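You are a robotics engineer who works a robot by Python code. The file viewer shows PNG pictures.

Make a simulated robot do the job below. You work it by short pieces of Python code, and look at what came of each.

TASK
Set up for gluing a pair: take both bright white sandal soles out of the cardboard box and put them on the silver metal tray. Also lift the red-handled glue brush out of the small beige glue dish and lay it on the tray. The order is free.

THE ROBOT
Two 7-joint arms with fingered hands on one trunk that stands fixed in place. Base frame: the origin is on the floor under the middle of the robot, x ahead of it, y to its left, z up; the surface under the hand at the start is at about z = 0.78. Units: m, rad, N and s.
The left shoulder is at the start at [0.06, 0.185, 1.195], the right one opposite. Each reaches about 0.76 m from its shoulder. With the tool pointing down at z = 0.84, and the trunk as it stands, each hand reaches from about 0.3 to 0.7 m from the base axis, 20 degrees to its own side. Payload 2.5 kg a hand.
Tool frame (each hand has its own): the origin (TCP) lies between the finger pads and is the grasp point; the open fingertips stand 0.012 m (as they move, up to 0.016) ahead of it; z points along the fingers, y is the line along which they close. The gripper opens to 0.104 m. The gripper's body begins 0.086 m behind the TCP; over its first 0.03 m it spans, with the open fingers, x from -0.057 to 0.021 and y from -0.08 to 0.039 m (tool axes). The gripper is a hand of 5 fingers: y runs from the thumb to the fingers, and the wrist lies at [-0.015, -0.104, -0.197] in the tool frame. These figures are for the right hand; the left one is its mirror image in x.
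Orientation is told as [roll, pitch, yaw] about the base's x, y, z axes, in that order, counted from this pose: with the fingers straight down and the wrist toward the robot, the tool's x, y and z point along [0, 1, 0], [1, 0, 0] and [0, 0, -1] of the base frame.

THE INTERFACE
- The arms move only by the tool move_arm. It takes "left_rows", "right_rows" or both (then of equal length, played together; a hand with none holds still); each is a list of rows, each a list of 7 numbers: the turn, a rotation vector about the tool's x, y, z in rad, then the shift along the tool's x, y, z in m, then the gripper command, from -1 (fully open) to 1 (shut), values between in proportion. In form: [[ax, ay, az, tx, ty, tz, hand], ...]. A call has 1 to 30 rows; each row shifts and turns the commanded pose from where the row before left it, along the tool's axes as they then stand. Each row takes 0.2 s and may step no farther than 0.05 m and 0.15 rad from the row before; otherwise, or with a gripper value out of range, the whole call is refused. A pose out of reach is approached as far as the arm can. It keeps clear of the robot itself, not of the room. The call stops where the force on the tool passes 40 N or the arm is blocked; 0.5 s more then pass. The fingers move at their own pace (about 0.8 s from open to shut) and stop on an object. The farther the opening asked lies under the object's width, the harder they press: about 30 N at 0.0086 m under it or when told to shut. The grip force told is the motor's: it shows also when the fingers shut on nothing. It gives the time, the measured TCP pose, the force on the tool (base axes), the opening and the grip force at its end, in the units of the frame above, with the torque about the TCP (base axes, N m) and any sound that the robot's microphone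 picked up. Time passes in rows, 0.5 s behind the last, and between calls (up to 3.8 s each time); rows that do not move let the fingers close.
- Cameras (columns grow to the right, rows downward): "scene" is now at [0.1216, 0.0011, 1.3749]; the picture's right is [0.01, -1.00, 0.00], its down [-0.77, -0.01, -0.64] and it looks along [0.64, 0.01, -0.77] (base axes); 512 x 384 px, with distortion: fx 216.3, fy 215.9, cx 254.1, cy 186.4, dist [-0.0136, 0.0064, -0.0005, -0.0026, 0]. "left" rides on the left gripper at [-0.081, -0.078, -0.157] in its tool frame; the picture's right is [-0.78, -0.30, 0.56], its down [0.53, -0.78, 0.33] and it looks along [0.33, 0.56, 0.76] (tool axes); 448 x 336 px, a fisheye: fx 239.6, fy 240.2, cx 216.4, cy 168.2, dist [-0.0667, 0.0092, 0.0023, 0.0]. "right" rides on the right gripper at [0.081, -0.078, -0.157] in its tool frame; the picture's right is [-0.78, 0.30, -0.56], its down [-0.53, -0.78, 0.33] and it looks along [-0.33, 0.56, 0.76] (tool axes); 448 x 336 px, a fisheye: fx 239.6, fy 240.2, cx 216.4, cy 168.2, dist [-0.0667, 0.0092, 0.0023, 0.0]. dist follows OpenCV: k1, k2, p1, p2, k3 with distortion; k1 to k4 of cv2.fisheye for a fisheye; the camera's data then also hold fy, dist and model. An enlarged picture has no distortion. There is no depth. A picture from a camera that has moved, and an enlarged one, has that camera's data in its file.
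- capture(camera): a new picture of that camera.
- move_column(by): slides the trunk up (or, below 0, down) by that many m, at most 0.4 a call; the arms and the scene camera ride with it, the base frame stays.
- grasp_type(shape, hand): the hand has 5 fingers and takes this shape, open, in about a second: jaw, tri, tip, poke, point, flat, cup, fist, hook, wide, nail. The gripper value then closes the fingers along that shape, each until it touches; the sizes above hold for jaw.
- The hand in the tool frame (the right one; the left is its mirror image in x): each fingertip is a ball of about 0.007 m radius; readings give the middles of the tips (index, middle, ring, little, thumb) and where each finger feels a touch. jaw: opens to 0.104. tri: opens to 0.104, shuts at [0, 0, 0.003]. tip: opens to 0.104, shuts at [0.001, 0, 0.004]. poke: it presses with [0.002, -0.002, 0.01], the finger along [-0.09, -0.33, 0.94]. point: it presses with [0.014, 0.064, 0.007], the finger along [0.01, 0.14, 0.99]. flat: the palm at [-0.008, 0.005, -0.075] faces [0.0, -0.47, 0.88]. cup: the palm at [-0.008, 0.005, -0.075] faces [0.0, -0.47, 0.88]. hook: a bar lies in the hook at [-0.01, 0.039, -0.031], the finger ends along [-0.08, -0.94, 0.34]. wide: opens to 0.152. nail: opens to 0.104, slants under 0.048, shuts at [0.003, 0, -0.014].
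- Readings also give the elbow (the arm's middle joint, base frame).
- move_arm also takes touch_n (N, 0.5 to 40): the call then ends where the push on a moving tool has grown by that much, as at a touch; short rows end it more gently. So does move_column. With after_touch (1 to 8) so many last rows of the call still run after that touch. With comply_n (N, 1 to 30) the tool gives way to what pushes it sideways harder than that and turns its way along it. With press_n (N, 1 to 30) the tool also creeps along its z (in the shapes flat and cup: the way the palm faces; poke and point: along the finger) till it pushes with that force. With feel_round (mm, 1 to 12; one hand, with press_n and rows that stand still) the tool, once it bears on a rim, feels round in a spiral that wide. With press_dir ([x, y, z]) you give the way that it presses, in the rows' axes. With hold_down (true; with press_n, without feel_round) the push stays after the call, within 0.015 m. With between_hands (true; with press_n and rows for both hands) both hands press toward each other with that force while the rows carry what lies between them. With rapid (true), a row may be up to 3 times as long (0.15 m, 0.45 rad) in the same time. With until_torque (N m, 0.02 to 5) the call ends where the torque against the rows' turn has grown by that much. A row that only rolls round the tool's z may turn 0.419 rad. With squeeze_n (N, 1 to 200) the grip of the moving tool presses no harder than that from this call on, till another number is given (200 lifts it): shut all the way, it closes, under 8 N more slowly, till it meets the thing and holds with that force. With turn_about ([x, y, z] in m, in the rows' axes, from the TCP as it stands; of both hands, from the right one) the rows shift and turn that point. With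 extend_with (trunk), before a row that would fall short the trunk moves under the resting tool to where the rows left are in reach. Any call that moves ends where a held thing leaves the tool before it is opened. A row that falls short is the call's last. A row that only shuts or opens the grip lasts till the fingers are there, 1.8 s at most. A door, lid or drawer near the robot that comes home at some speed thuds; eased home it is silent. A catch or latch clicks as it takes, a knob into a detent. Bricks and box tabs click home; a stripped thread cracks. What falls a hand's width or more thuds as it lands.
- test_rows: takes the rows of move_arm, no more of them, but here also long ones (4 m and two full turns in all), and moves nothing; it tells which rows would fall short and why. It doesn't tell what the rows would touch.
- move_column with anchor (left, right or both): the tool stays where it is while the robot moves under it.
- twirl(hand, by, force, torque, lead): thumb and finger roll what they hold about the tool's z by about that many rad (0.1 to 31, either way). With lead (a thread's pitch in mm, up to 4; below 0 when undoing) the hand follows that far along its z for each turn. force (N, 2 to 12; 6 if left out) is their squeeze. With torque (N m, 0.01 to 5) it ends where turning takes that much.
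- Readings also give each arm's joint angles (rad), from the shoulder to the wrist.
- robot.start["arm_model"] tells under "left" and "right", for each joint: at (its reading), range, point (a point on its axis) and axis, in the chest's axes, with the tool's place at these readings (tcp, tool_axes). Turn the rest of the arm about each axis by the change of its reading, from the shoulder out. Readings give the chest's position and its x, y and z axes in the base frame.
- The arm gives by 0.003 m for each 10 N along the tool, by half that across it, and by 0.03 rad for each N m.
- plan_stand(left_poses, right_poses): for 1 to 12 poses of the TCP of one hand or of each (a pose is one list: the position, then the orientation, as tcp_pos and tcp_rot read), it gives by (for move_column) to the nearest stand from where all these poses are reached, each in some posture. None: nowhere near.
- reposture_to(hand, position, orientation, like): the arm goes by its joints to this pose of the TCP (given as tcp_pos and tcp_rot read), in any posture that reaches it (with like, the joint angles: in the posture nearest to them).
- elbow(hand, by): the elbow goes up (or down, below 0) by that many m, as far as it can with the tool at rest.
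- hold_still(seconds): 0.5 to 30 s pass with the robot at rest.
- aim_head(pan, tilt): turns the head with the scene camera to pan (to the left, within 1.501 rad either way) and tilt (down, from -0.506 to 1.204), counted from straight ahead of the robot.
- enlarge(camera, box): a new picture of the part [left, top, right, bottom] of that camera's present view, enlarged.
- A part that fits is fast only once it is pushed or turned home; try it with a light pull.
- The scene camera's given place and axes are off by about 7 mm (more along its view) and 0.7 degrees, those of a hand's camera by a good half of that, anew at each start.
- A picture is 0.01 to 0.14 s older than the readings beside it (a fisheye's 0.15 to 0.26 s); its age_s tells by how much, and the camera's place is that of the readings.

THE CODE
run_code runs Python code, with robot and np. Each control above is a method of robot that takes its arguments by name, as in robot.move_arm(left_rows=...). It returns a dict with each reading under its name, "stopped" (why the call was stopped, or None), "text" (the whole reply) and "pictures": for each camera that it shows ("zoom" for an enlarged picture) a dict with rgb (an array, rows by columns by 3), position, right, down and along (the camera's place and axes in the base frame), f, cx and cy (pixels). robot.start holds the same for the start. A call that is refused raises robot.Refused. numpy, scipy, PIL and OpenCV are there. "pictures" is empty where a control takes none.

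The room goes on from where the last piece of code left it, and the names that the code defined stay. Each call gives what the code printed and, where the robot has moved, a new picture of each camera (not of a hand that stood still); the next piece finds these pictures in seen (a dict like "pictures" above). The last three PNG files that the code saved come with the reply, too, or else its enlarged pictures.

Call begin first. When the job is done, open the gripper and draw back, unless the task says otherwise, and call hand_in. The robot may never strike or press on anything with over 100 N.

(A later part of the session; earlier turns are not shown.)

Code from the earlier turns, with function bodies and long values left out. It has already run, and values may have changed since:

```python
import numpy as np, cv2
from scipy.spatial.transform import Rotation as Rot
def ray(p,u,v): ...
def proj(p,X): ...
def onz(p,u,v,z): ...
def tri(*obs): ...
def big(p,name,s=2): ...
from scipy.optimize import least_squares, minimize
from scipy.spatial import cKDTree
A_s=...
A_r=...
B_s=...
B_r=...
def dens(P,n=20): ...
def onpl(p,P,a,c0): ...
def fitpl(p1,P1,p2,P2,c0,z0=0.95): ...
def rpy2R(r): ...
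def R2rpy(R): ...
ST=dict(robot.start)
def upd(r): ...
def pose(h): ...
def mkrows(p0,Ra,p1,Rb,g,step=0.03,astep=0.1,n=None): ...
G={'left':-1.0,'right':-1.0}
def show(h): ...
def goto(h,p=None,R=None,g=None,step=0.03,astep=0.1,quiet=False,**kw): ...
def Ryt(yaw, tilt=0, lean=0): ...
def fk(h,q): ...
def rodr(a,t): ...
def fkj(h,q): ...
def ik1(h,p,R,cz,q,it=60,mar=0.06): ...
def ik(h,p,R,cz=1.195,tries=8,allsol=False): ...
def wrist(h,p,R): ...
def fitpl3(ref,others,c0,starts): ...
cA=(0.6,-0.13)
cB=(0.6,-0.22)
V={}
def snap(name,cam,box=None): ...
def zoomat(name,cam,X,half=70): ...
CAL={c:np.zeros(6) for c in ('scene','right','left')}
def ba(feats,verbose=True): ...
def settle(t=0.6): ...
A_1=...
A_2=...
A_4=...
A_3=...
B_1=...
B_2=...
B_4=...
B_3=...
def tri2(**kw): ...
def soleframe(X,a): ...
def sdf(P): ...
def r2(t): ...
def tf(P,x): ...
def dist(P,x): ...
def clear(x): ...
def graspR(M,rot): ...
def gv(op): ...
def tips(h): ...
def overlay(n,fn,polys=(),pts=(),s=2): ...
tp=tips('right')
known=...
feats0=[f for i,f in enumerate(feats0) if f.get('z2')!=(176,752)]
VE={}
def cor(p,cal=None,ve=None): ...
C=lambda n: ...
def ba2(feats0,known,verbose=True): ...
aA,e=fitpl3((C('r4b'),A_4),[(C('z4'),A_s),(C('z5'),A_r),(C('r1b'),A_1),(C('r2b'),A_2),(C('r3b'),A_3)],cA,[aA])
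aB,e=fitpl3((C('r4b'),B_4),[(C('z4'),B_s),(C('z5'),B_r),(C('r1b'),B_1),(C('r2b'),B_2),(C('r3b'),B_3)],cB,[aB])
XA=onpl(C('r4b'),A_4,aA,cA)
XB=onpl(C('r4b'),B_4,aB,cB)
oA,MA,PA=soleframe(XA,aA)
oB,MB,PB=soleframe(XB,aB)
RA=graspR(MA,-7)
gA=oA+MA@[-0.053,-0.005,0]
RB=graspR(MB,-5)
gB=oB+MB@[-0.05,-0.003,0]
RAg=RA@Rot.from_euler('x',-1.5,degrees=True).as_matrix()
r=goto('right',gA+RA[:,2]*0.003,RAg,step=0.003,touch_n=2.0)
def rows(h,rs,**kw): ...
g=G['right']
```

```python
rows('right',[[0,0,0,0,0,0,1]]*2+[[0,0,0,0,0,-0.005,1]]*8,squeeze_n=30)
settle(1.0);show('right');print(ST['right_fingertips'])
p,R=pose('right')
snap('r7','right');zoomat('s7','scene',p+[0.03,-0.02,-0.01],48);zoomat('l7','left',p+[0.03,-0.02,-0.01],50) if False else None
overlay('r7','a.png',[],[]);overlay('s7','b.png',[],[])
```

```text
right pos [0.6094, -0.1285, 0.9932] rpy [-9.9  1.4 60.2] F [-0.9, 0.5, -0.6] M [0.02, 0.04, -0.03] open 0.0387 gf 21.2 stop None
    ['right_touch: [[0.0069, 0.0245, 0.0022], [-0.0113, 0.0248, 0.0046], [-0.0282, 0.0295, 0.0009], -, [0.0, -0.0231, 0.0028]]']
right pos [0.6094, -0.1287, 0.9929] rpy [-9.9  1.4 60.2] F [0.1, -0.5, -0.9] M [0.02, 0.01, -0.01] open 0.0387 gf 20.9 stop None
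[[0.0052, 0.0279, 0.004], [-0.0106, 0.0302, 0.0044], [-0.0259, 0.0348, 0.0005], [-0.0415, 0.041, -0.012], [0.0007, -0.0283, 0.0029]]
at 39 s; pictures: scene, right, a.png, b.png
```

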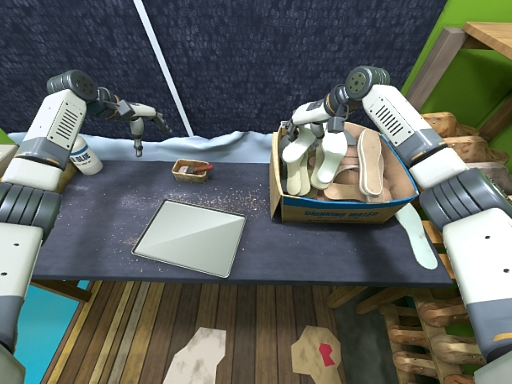

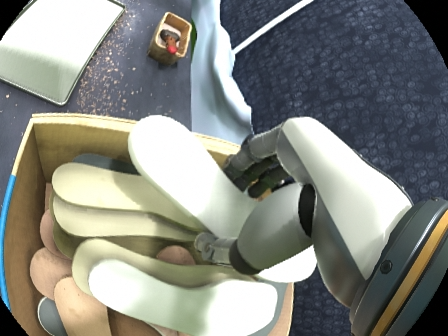

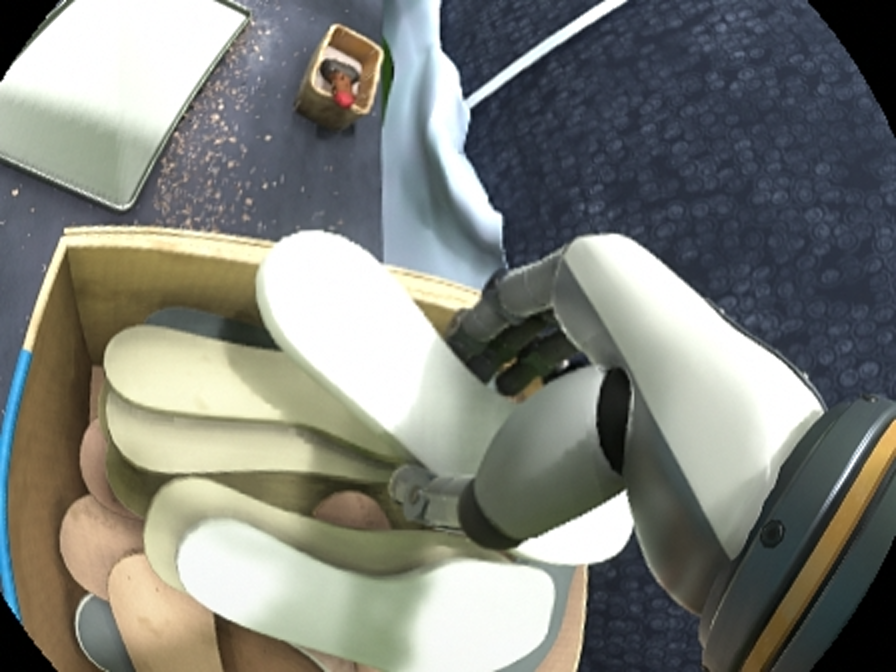

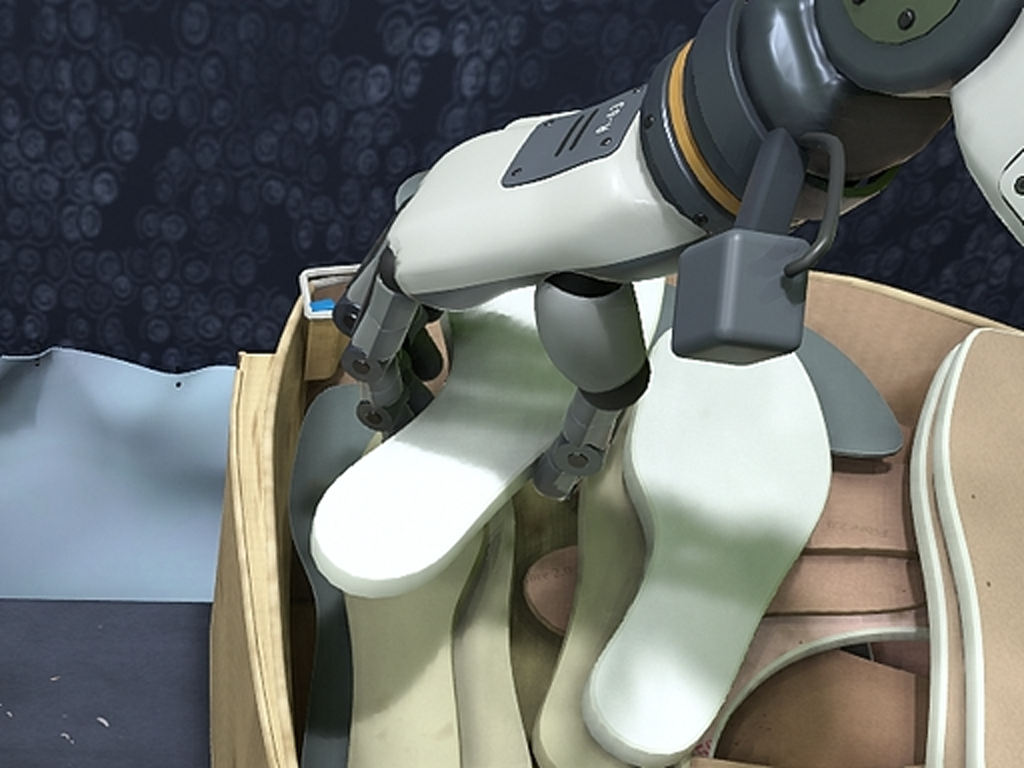

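```python
goto('right',(0.60,-0.125,1.08),None,step=0.012)
goto('right',(0.47,-0.09,1.08),Ryt(40,0),step=0.015,astep=0.06)
goto('right',(0.365,-0.06,1.03),Ryt(-7,0),step=0.015,astep=0.06)
settle();print(ST['right_joint angles'],ST['right_fingertips'])
p,R=pose('right')
snap('r8','right');zoomat('s8','scene',p+[0.0,-0.04,0],75)
overlay('s8','b.png',[],[])
```

```text
right pos [0.5988, -0.1254, 1.0783] rpy [-9.9  1.7 60.2] F [0.2, 0.3, -0.1] M [0.01, 0.04, -0.02] open 0.0387 gf 21.4 stop None
right pos [0.4705, -0.089, 1.0789] rpy [ 0.3  0.  39.7] F [0.2, 0.8, -0.5] M [0.0, 0.07, 0.05] open 0.0393 gf 21.3 stop None
right pos [0.366, -0.0613, 1.0317] rpy [ 0.2 -0.4 -6.7] F [1.0, 0.0, -0.8] M [0.02, -0.02, 0.0] open 0.0393 gf 21.2 stop None
[1.395, 0.562, -1.26, 2.374, 0.951, -1.979, 1.684] [[0.0068, 0.0273, 0.0033], [-0.011, 0.0284, 0.0042], [-0.0276, 0.0343, 0.0013], [-0.0415, 0.041, -0.012], [0.0007, -0.0283, 0.0029]]
at 46 s; pictures: scene, right, b.png
```

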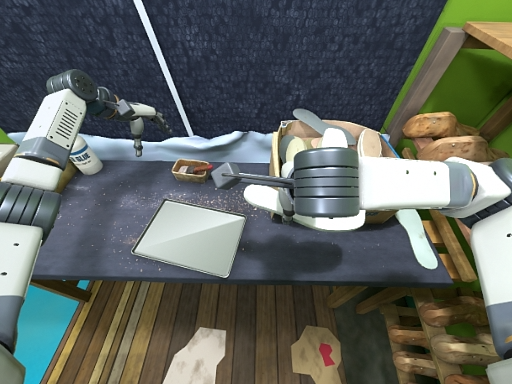

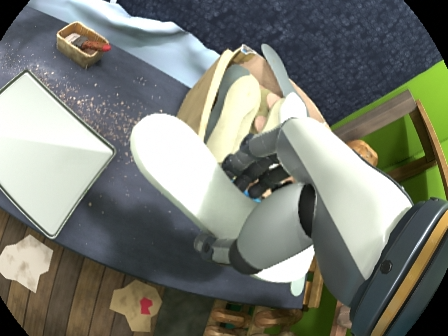

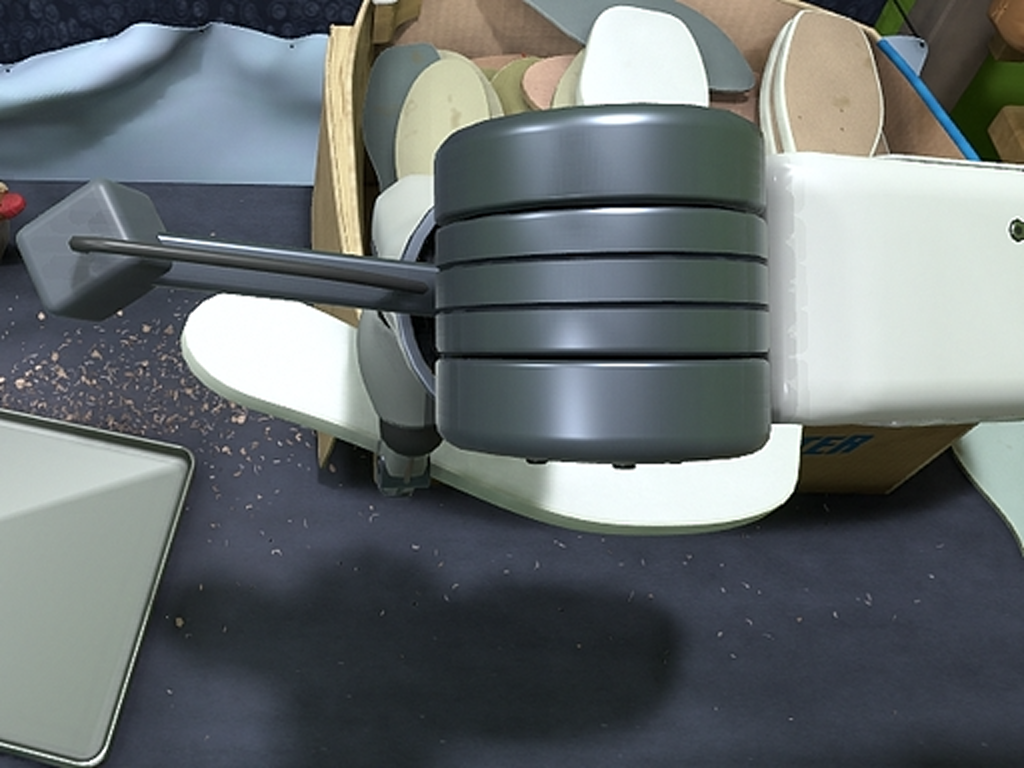

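```python
from scipy.interpolate import splprep, splev
def smooth(P,n=200):
    Q=np.vstack([P,P[:1]]);t,_=splprep(Q.T,s=0,per=True);return np.array(splev(np.linspace(0,1,n,endpoint=False),t)).T
def world(P,o,M): return o+np.c_[P,np.zeros(len(P))]@M.T
def fitpose(P,o0,M0,obs,w=(0.01,0.01,0.01,0.2,0.2,0.2)):
    D=smooth(P,600)
    def res(x):
        W=world(D,o0+M0@x[:3],M0@cv2.Rodrigues(x[3:])[0]);out=[]
        for n,pts in obs:
            c=C(n);out.append(cKDTree(proj(c,W)).query(np.array(pts,float))[0])
        return np.r_[np.concatenate(out),x/np.array(w)]
    s=least_squares(res,np.zeros(6),x_scale=[.003]*3+[.03]*3,diff_step=None,jac=lambda x:np.array([(res(x+d)-res(x-d))/(2*d.sum()) for d in np.diag([3e-4]*3+[3e-3]*3)]).T,loss='soft_l1')
    return o0+M0@s.x[:3],M0@cv2.Rodrigues(s.x[3:])[0],np.sqrt(np.mean(s.fun[:-6]**2))
p,R=pose('right')
M0=R@RAg.T@MA;o0=p+R@RAg.T@(oA-gA)
s8p=np.array([(182,335),(195,305),(225,294),(290,300),(350,325),(190,358),(235,388),(300,413),(370,441),(450,473),(520,501),(600,521),(680,527),(750,514),(790,488),(800,430)])/2
r8p=[(132,143),(137,122),(155,114),(180,121),(200,140),(220,165),(139,164),(161,190),(190,217),(262,273),(285,281),(305,275),(313,255)]
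o,M,e=fitpose(PA,o0,M0,[('s8',s8p),('r8',r8p)]);print(o,M,e,sep='\n')
W=world(smooth(PA),o,M);print(W.min(0),W.max(0))
overlay('s8','b.png',[W],[]);overlay('r8','a.png',[W],[])
HA=(R.T@(o-p),R.T@M)
```

```text
[ 0.367  -0.1121  1.0275]
[[-0.0463  0.9844 -0.17  ]
 [-0.9847 -0.0737 -0.1581]
 [-0.1682  0.1601  0.9727]]
1.6663851822279658
[ 0.3225 -0.2278  1.0072] [0.406  0.0263 1.0539]
at 46 s; pictures: b.png, a.png
```

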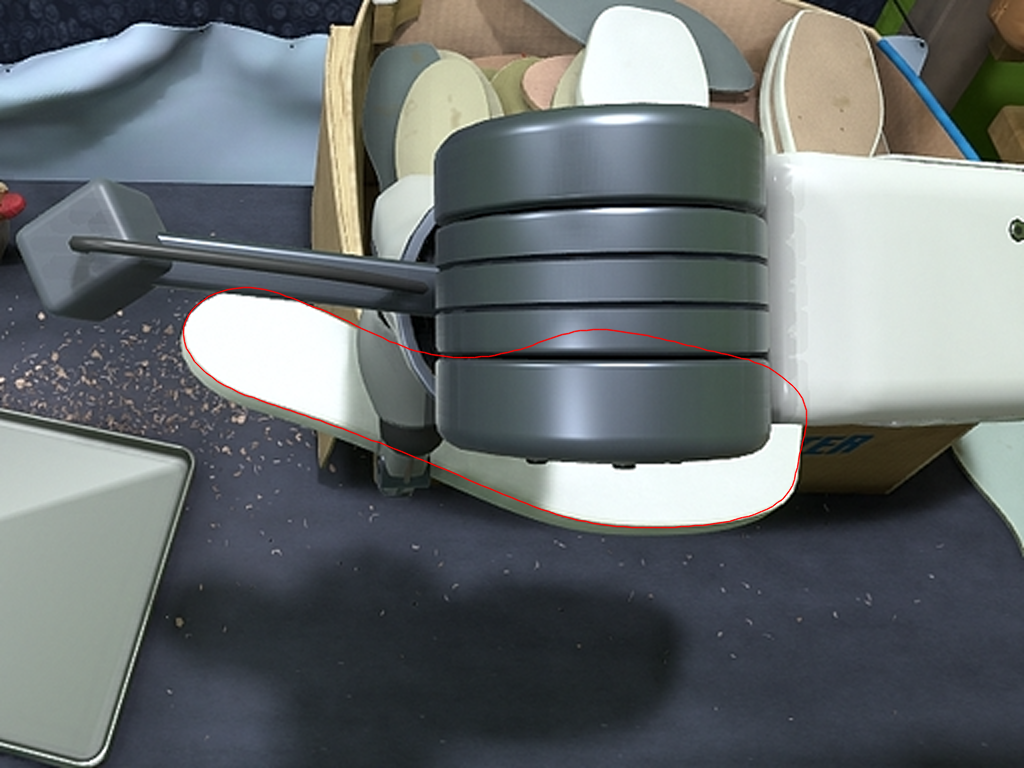

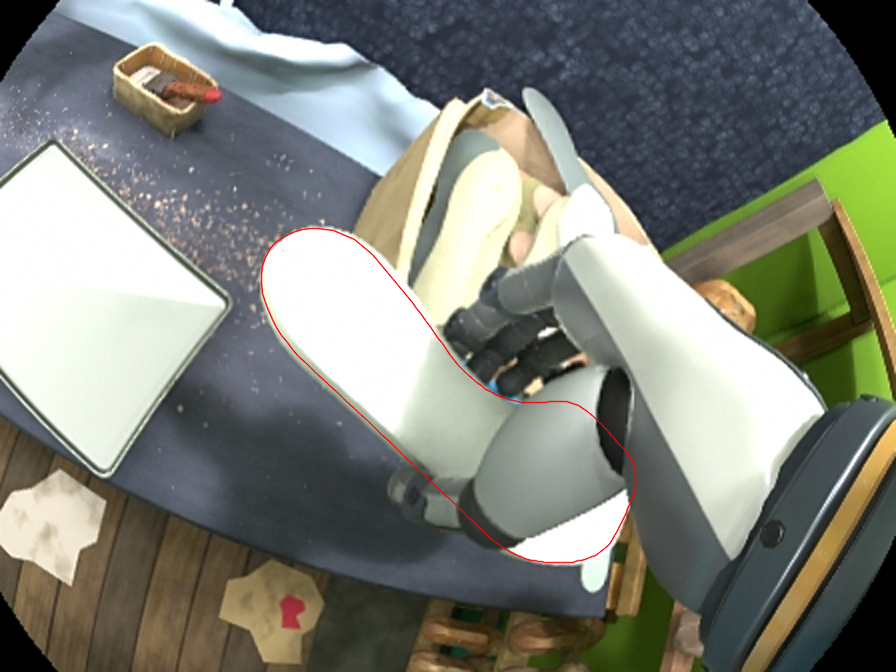

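```python
Rp=Ryt(-5,-7,0)
goto('right',(0.362,-0.06,0.93),Rp,step=0.015)
goto('right',(0.362,-0.06,0.82),Rp,step=0.015)
r=goto('right',(0.362,-0.06,0.785),Rp,step=0.003,touch_n=3.0)
print([l for l in r['text'].split('\n') if 'touch' in l])
settle();show('right');print(tips('right'))
p,R=pose('right')
snap('r8','right');zoomat('s8','scene',p+[0.0,-0.04,0],50)
overlay('s8','b.png',[],[]);overlay('r8','a.png',[],[])
```

```text
right pos [0.3619, -0.0603, 0.9301] rpy [-7.   0.3 -5.3] F [-0.2, 0.4, -0.7] M [0.04, 0.01, -0.01] open 0.0394 gf 21.1 stop None
right pos [0.3624, -0.0597, 0.8187] rpy [-6.9 -0.1 -5.2] F [0.1, 0.5, -1.4] M [0.01, 0.0, 0.02] open 0.0393 gf 21.8 stop None
right pos [0.3621, -0.0596, 0.7931] rpy [-7.3 -0.2 -4.9] F [-0.6, 0.1, 1.0] M [-0.03, -0.02, 0.0] open 0.0385 gf 25.6 stop stopped in row 12 (right hand): the force on the tool changed by as much as was asked; the commanded pose now lies on the row's line, as far along as the tool got
['right_touch: [[0.0076, 0.0248, -0.0012], [-0.0117, 0.0241, 0.0022], [-0.0287, 0.0296, 0.0005], -, [-0.0002, -0.0231, 0.0012]]']
right pos [0.3621, -0.0595, 0.7932] rpy [-7.3 -0.2 -4.9] F [0.3, 0.4, 0.6] M [-0.04, 0.01, 0.01] open 0.0388 gf 21.0 stop None
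[[ 0.3882 -0.0565  0.7888]
 [ 0.3896 -0.0733  0.7907]
 [ 0.3939 -0.0904  0.7973]
 [ 0.3995 -0.1025  0.8105]
 [ 0.335  -0.0573  0.7899]]
at 54 s; pictures: scene, right, b.png, a.png
```

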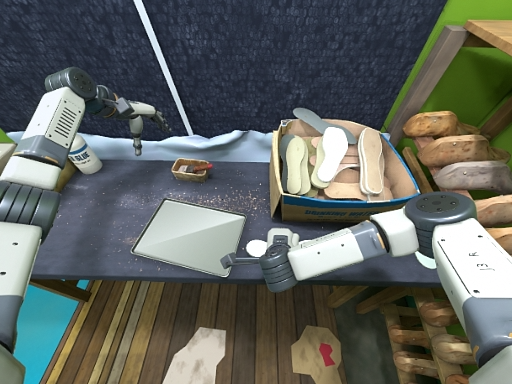

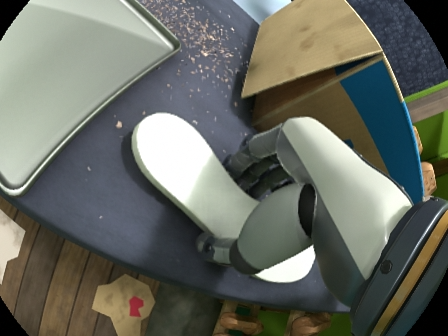

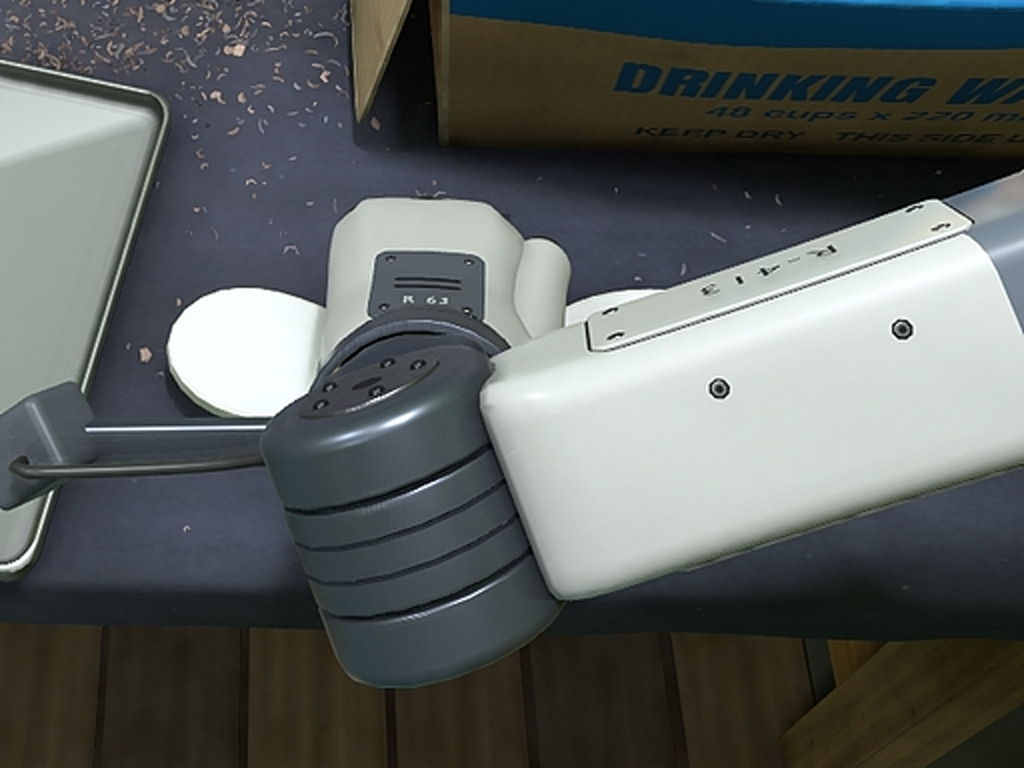

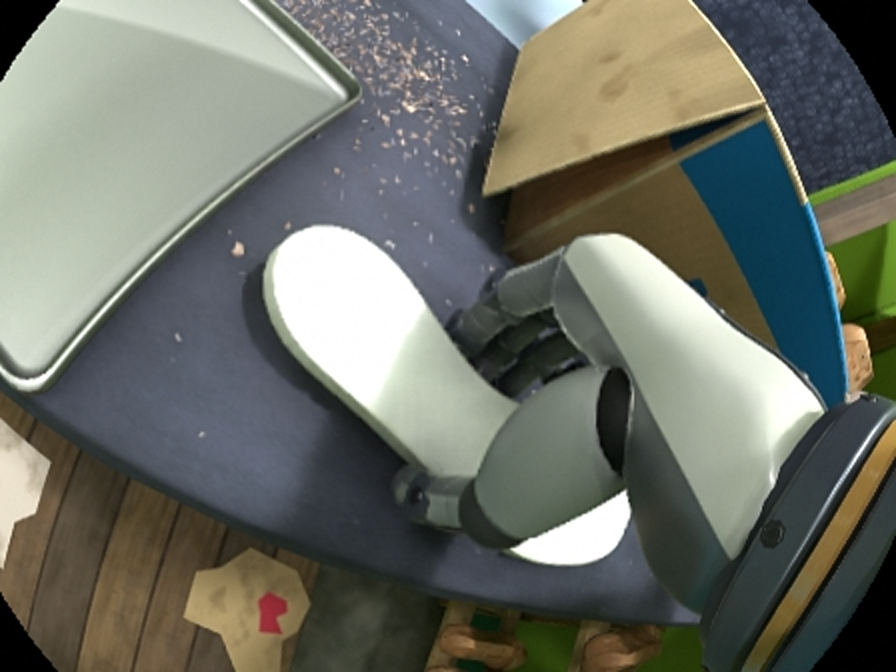

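```python
p,R=pose('right')
goto('right',p+[0,0,-0.003],Ryt(-5,-8.5,0),step=0.001,astep=0.01,touch_n=4.0)
rows('right',[[0,0,0,0,0,0,gv(0.05)],[0,0,0,0,0,0,gv(0.06)],[0,0,0,0,0,0,gv(0.07)],[0,0,0,0,0,0,gv(0.07)]])
p,R=pose('right')
goto('right',p+[0,0,0.04],None,step=0.01)
goto('right',(0.36,-0.13,0.93),Ryt(-5,0),step=0.03);settle()
snap('r9','right')
goto('right',(0.37,-0.20,1.06),Ryt(10,0),step=0.03)
goto('right',(0.52,-0.24,1.10),RB,step=0.03);settle()
zoomat('s9','scene',(0.36,-0.1,0.79),50);overlay('s9','b.png',[],[]);overlay('r9','a.png',[],[])
```

```text
right pos [0.3625, -0.0596, 0.793] rpy [-8.  -0.5 -4.9] F [-0.3, 0.0, 0.5] M [-0.08, -0.01, 0.04] open 0.0366 gf 28.0 stop stopped in row 4 (right hand): the force on the tool changed by as much as was asked; the commanded pose now lies on the row's line, as far along as the tool got
right pos [0.3623, -0.0597, 0.7931] rpy [-8.   0.2 -4.9] F [-0.3, 0.2, -0.7] M [0.01, -0.01, 0.01] open 0.0713 gf 0.0 stop None
right pos [0.363, -0.0605, 0.8336] rpy [-8.   0.2 -5. ] F [0.5, 0.4, 0.1] M [0.02, -0.01, 0.04] open 0.0713 gf 0.1 stop None
right pos [0.3588, -0.1289, 0.93] rpy [-0.1 -0.3 -4.8] F [0.0, 0.3, -0.4] M [-0.02, 0.02, 0.03] open 0.0713 gf 0.1 stop None
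right pos [0.3685, -0.1778, 1.0198] rpy [-0.3  0.3  6.1] F [-0.3, 0.9, -0.4] M [-0.01, 0.01, -0.02] open 0.0713 gf 0.0 stop stopped in row 5 (right hand): the arm was blocked; the commanded pose is now the measured one
right pos [0.3804, -0.1694, 1.028] rpy [-0.3 -0.6 12. ] F [0.4, -1.1, -0.2] M [-0.01, -0.01, -0.03] open 0.0713 gf 0.0 stop stopped in row 3 (right hand): the arm was blocked; the commanded pose is now the measured one
at 64 s; hardest press of base, trunk or arm so far: 38 N; pictures: scene, right, b.png, a.png
```

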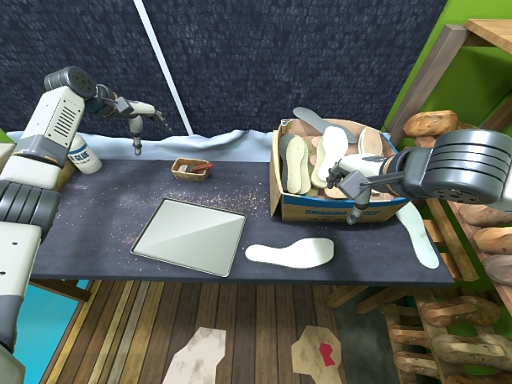

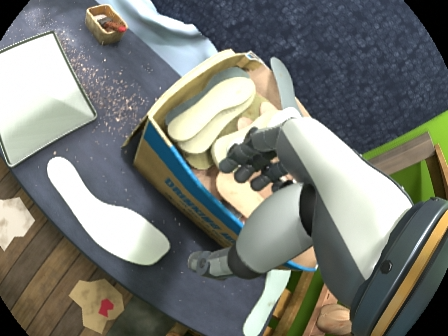

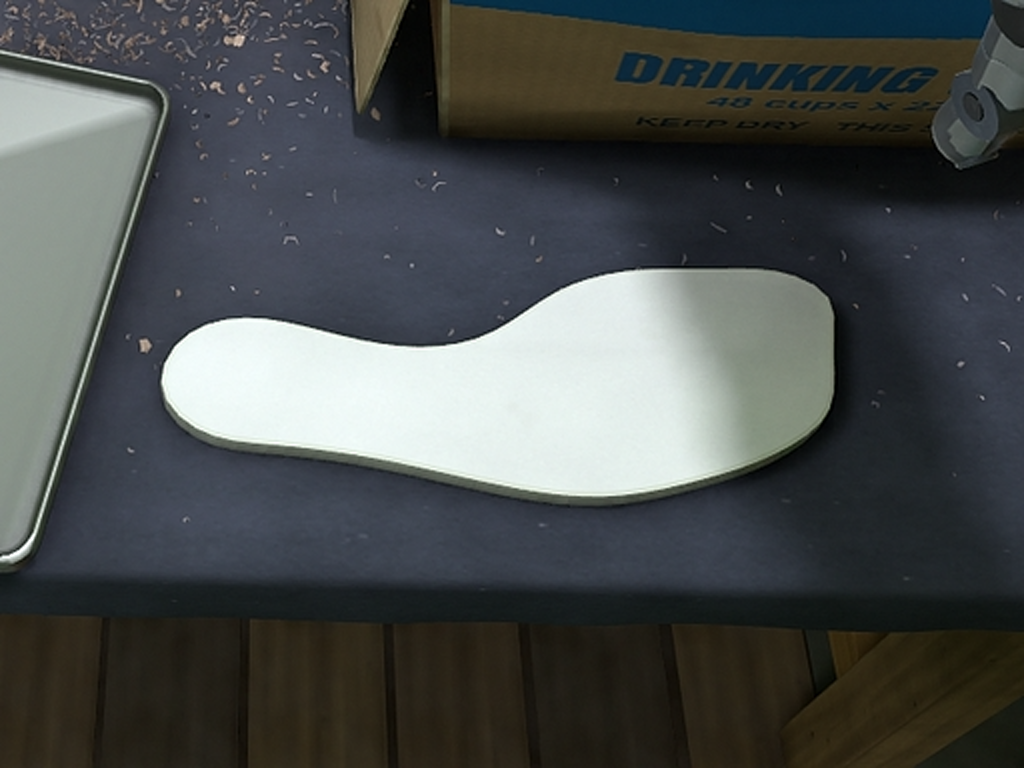

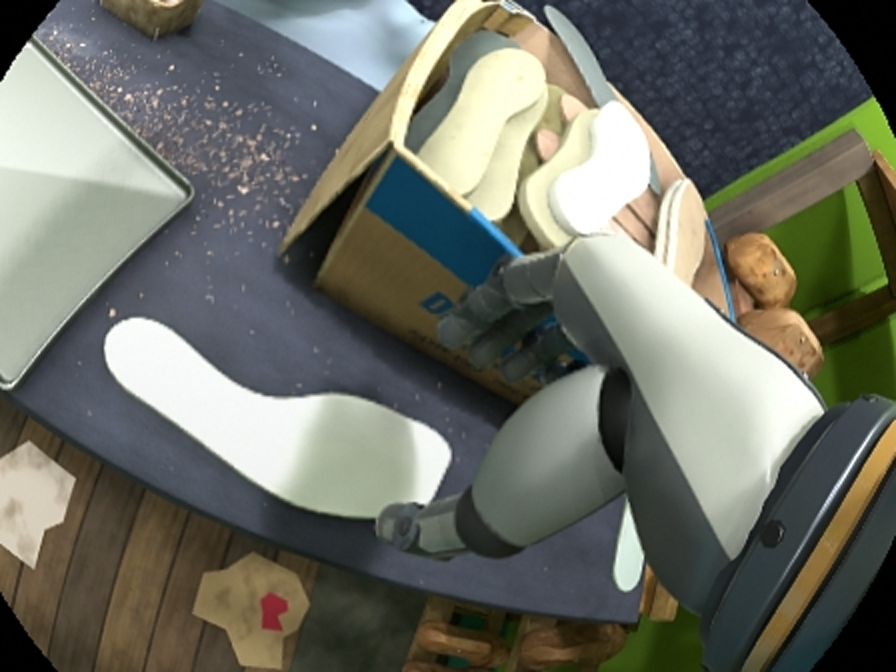

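```python
print(ST['text'])
q=ST['right_joint angles'];x,R,pts,_=fkj('right',q);print(pts+ST['chest position'])
upd(robot.aim_head(pan=-1.0,tilt=0.6));settle();snap('s10','scene');big(V['s10'],'a.png')
upd(robot.aim_head(pan=-1.45,tilt=0.6));settle();snap('s11','scene');big(V['s11'],'b.png')
upd(robot.aim_head(pan=0.014,tilt=0.881));settle()
```

```text
clock: 64.2
left_tcp_pos: [0.6212, 0.3003, 0.9807]
left_tcp_rot: [-0.004, -0.001, -0.435]
left_force: [0.1, 0.4, -0.1]
left_mean force: [0.19, -0.35, 0.14]
left_moment: [0.0, 0.02, 0.03]
left_opening: 0.1035
left_gripper_force: 0.0
left_shape: jaw
left_fingertips: [[-0.0057, 0.0581, 0.0031], [0.011, 0.0591, 0.0037], [0.0284, 0.0605, -0.0001], [0.0432, 0.0572, -0.0198], [-0.0005, -0.0587, 0.0026]]
left_joint angles: [1.199, 0.604, -0.607, 0.799, 1.121, -1.258, -0.503]
left_elbow: [0.2774, 0.3306, 1.1254]
right_tcp_pos: [0.3805, -0.1698, 1.0278]
right_tcp_rot: [-0.005, -0.01, 0.21]
right_force: [0.2, 0.5, -0.4]
right_mean force: [0.23, -0.09, -0.01]
right_moment: [0.02, 0.01, -0.01]
right_opening: 0.0713
right_gripper_force: 0.1
right_shape: jaw
right_fingertips: [[0.006, 0.042, 0.0036], [-0.0114, 0.0425, 0.004], [-0.0278, 0.0425, -0.0004], [-0.0428, 0.0416, -0.0119], [0.0001, -0.0432, 0.0026]]
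right_joint angles: [1.805, 1.258, -1.663, 2.419, 1.162, -1.241, 1.035]
right_elbow: [0.1603, -0.4372, 1.2122]
trunk travel left (down, up): [-0.586, 0.354]
chest position: [-0.0002, -0.0008, 1.1902]
chest axes: [[1.0, 0.0, 0.0], [0.0, 1.0, 0.0], [0.0, 0.0, 1.0]]
head pan, tilt: [0.014, 0.881]
hardest press of base, trunk or arm so far: 38 N
stops so far: 2
[[ 0.0598 -0.127   1.1902]
 [ 0.0598 -0.1858  1.1902]
 [ 0.0841 -0.2629  1.196 ]
 [ 0.1595 -0.4366  1.2121]
 [ 0.2108 -0.3683  1.2177]
 [ 0.2813 -0.2063  1.2234]
 [ 0.3142 -0.1995  1.1797]]
at 71 s; hardest press of base, trunk or arm so far: 38 N; pictures: scene, a.png, b.png
```

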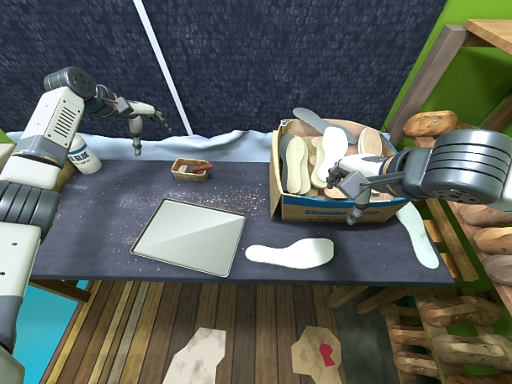

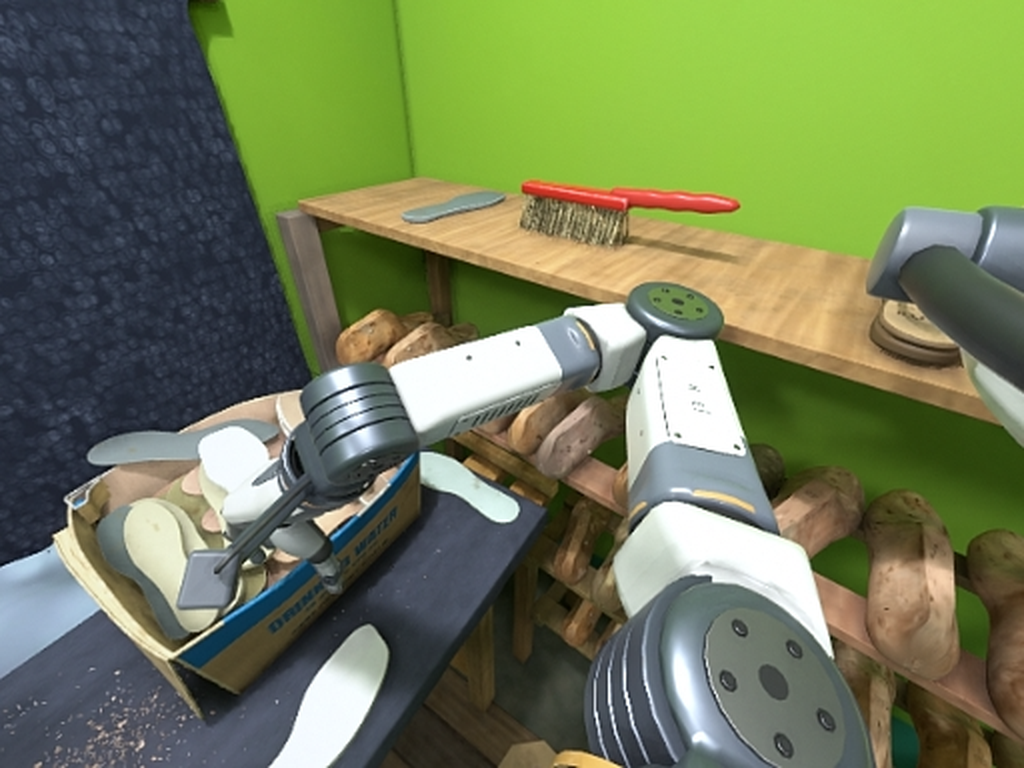

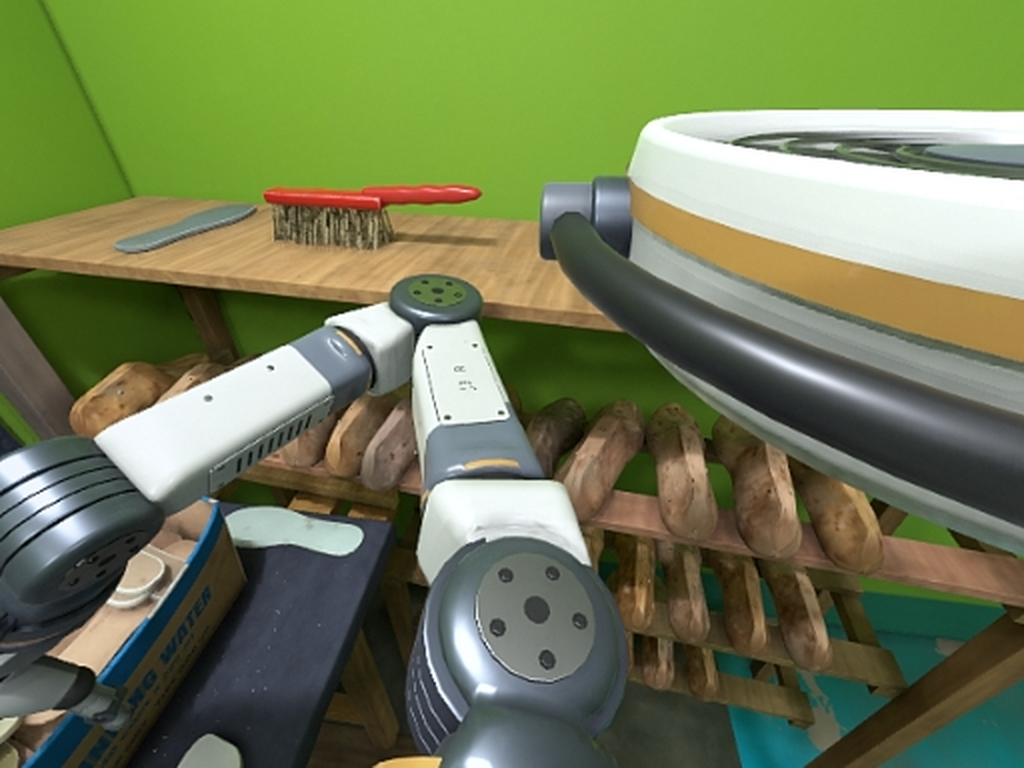

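```python
def go(h,p=None,R=None,**kw):
    r=goto(h,p,R,**kw);print('    elbow',ST[h+'_elbow'],'q',ST[h+'_joint angles'])
    if r['stopped'] and 'touch_n' not in kw: raise RuntimeError(r['stopped'])
    if 'out of reach' in r['text']: raise RuntimeError([l for l in r['text'].split('\n') if 'reach' in l])
    return r
go('right',(0.39,-0.13,1.03),None,step=0.01)
go('right',(0.44,-0.09,1.05),None,step=0.015)
upd(robot.elbow(hand='right',by=-0.05));print(ST['right_elbow'],ST['stopped'])
go('right',(0.53,-0.12,1.08),Ryt(45,-8),step=0.02)
go('right',gB-RB[:,2]*0.10,RB,step=0.02)
settle()
```

```text
right pos [0.3923, -0.1302, 1.0293] rpy [-0.3 -0.6 12. ] F [0.3, 0.7, -0.2] M [0.02, 0.0, 0.05] open 0.0713 gf 0.1 stop None
    elbow [0.2045, -0.4119, 1.2236] q [1.789, 1.066, -1.644, 2.379, 1.127, -1.3, 1.182]
right pos [0.439, -0.0889, 1.052] rpy [-0.3 -0.5 12. ] F [0.5, -0.3, 0.8] M [0.01, 0.01, 0.0] open 0.0713 gf 0.2 stop None
    elbow [0.2517, -0.3699, 1.2375] q [1.822, 0.829, -1.627, 2.135, 1.187, -1.307, 1.168]
[0.26, -0.3674, 1.196] None
right pos [0.53, -0.1202, 1.0791] rpy [-7.8  0.  45. ] F [-0.7, -0.7, 1.2] M [-0.01, -0.01, 0.0] open 0.0713 gf 0.0 stop None
    elbow [0.2684, -0.3556, 1.1986] q [1.573, 0.759, -1.265, 1.604, 1.429, -1.237, 0.017]
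right pos [0.5732, -0.2247, 1.0359] rpy [-5.4 -6.4 67. ] F [-0.4, 0.1, -0.1] M [-0.03, 0.0, 0.01] open 0.0713 gf 0.0 stop None
    elbow [0.2649, -0.3572, 1.1669] q [1.405, 0.754, -1.082, 0.97, 1.85, -1.328, -1.052]
at 79 s; hardest press of base, trunk or arm so far: 38 N; pictures: scene, right
```

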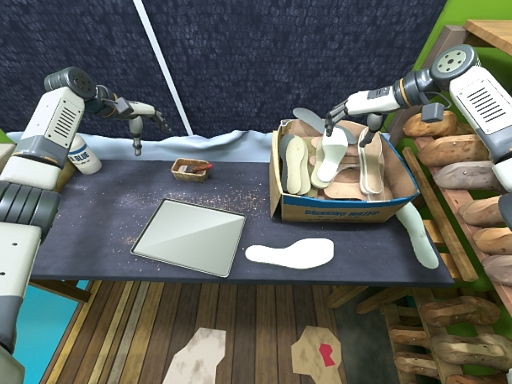

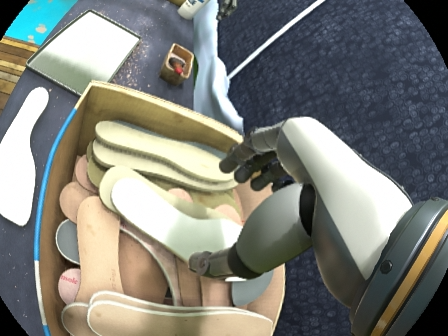

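```python
zoomat('s12','scene',(0.36,-0.1,0.79),42);zoomat('s13','scene',(0.42,0.19,0.79),50)
def seg(n,X,thr=170):
    c=C(n);im=c['rgb'].astype(np.float32);m=(cv2.resize(im.min(2),None,fx=4,fy=4,interpolation=cv2.INTER_CUBIC)>thr).astype(np.uint8)
    u,v=(proj(c,X)[0]+.5)*4-.5;k,lab=cv2.connectedComponents(m);m=(lab==lab[int(v),int(u)]).astype(np.uint8)
    ct=max(cv2.findContours(m,cv2.RETR_EXTERNAL,cv2.CHAIN_APPROX_NONE)[0],key=len)[:,0]
    return (ct[::len(ct)//70]+.5)/4-.5
P=seg('s12',(0.36,-0.1,0.788),140)
XA2=np.array([onz(C('s12'),u,v,0.788) for u,v in P]);oA2,MA2,PA2=soleframe(XA2,[0.788,0,0])
print(oA2,MA2,PA2.min(0),PA2.max(0))
overlay('s12','a.png',[XA2]);overlay('s13','b.png',[])
upd(robot.aim_head(pan=1.1,tilt=0.6));settle();snap('s10','scene');big(V['s10'],'c.png',1)
upd(robot.aim_head(pan=0.014,tilt=0.881));settle()
```

```text
Traceback (most recent call last):
  File "code29", line 9, in <module>
    XA2=np.array([onz(C('s12'),u,v,0.788) for u,v in P]);oA2,MA2,PA2=soleframe(XA2,[0.788,0,0])
                                                                     ~~~~~~~~~^^^^^^^^^^^^^^^^^
  File "code15", line 7, in soleframe
    n=np.array([-a[1],-a[2],1]);n/=np.linalg.norm(n)
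                                ^^^^^^^^^^^^^^^^^^^^
numpy._core._exceptions._UFuncOutputCastingError: Cannot cast ufunc 'divide' output from dtype('float64') to dtype('int64') with casting rule 'same_kind'
at 79 s; hardest press of base, trunk or arm so far: 38 N; pictures: 133_zoom.png, 135_zoom.png
```

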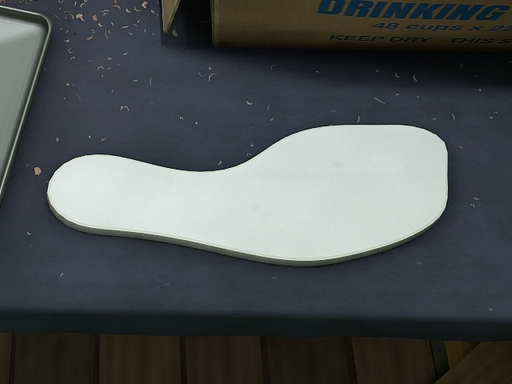

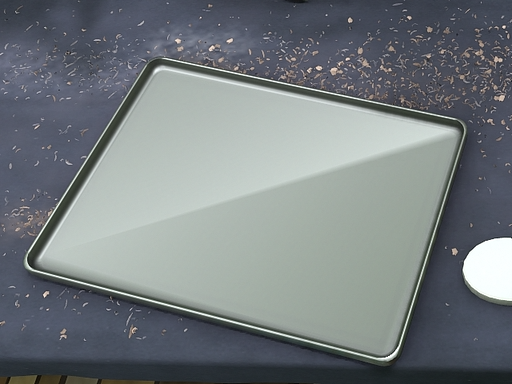

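```python
oA2,MA2,PA2=soleframe(XA2,[0.788,0.,0.])
print(oA2,MA2,PA2.min(0),PA2.max(0))
# tray rim: fit a rectangle to rim-top points
rimpts={'far':[(200,66),(300,85.5),(400,105.5),(445,115.5)],'right':[(460,150),(440,217),(420,287),(403,345)],'near':[(60,277.5),(150,301),(260,329.5),(370,357.5)],'left':[(140,77),(100,139),(60,203),(32,247)]}
overlay('s12','a.png',[XA2])
for z in (0.791,):
    for k,v in rimpts.items(): print(k,[onz(C('s13'),u,w,z)[:2] for u,w in v])
TC=np.array([onz(C('z7'),u/2-.25,v/2-.25,0.791) for u,v in [(314,98),(946,230),(800,716),(55,522)]]);print(TC)
TC2=np.array([onz(C('z8'),u/2-.25,v/2-.25,0.791) for u,v in [(93,110),(386,33),(547,297),(134,312)]]);print(TC2)
overlay('s13','b.png',[TC,TC2])
upd(robot.aim_head(pan=1.1,tilt=0.6));settle();snap('s10','scene');big(V['s10'],'c.png',1)
upd(robot.aim_head(pan=0.014,tilt=0.881));r=settle()
```

```text
[ 0.3683 -0.113   0.788 ] [[ 0.098   0.9952 -0.    ]
 [-0.9952  0.098  -0.    ]
 [ 0.      0.      1.    ]] [-0.1416 -0.0436] [0.1156 0.0411]
far [array([0.5405, 0.2666]), array([0.5224, 0.176 ]), array([0.5043, 0.0884]), array([0.4954, 0.0498])]
right [array([0.4628, 0.0357]), array([0.404 , 0.0481]), array([0.3492, 0.059 ]), array([0.3082, 0.0675])]
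near [array([0.3499, 0.3208]), array([0.3344, 0.2507]), array([0.3164, 0.1684]), array([0.2993, 0.0893])]
left [array([0.5275, 0.3153]), array([0.4655, 0.3296]), array([0.4084, 0.3418]), array([0.3725, 0.3498])]
[[0.5504 0.3127 0.791 ]
 [0.4901 0.0307 0.791 ]
 [0.2947 0.072  0.791 ]
 [0.356  0.352  0.791 ]]
[[0.5496 0.3098 0.791 ]
 [0.4881 0.0313 0.791 ]
 [0.2975 0.0725 0.791 ]
 [0.3561 0.3548 0.791 ]]
at 84 s; hardest press of base, trunk or arm so far: 38 N; pictures: scene, a.png, b.png, c.png
```

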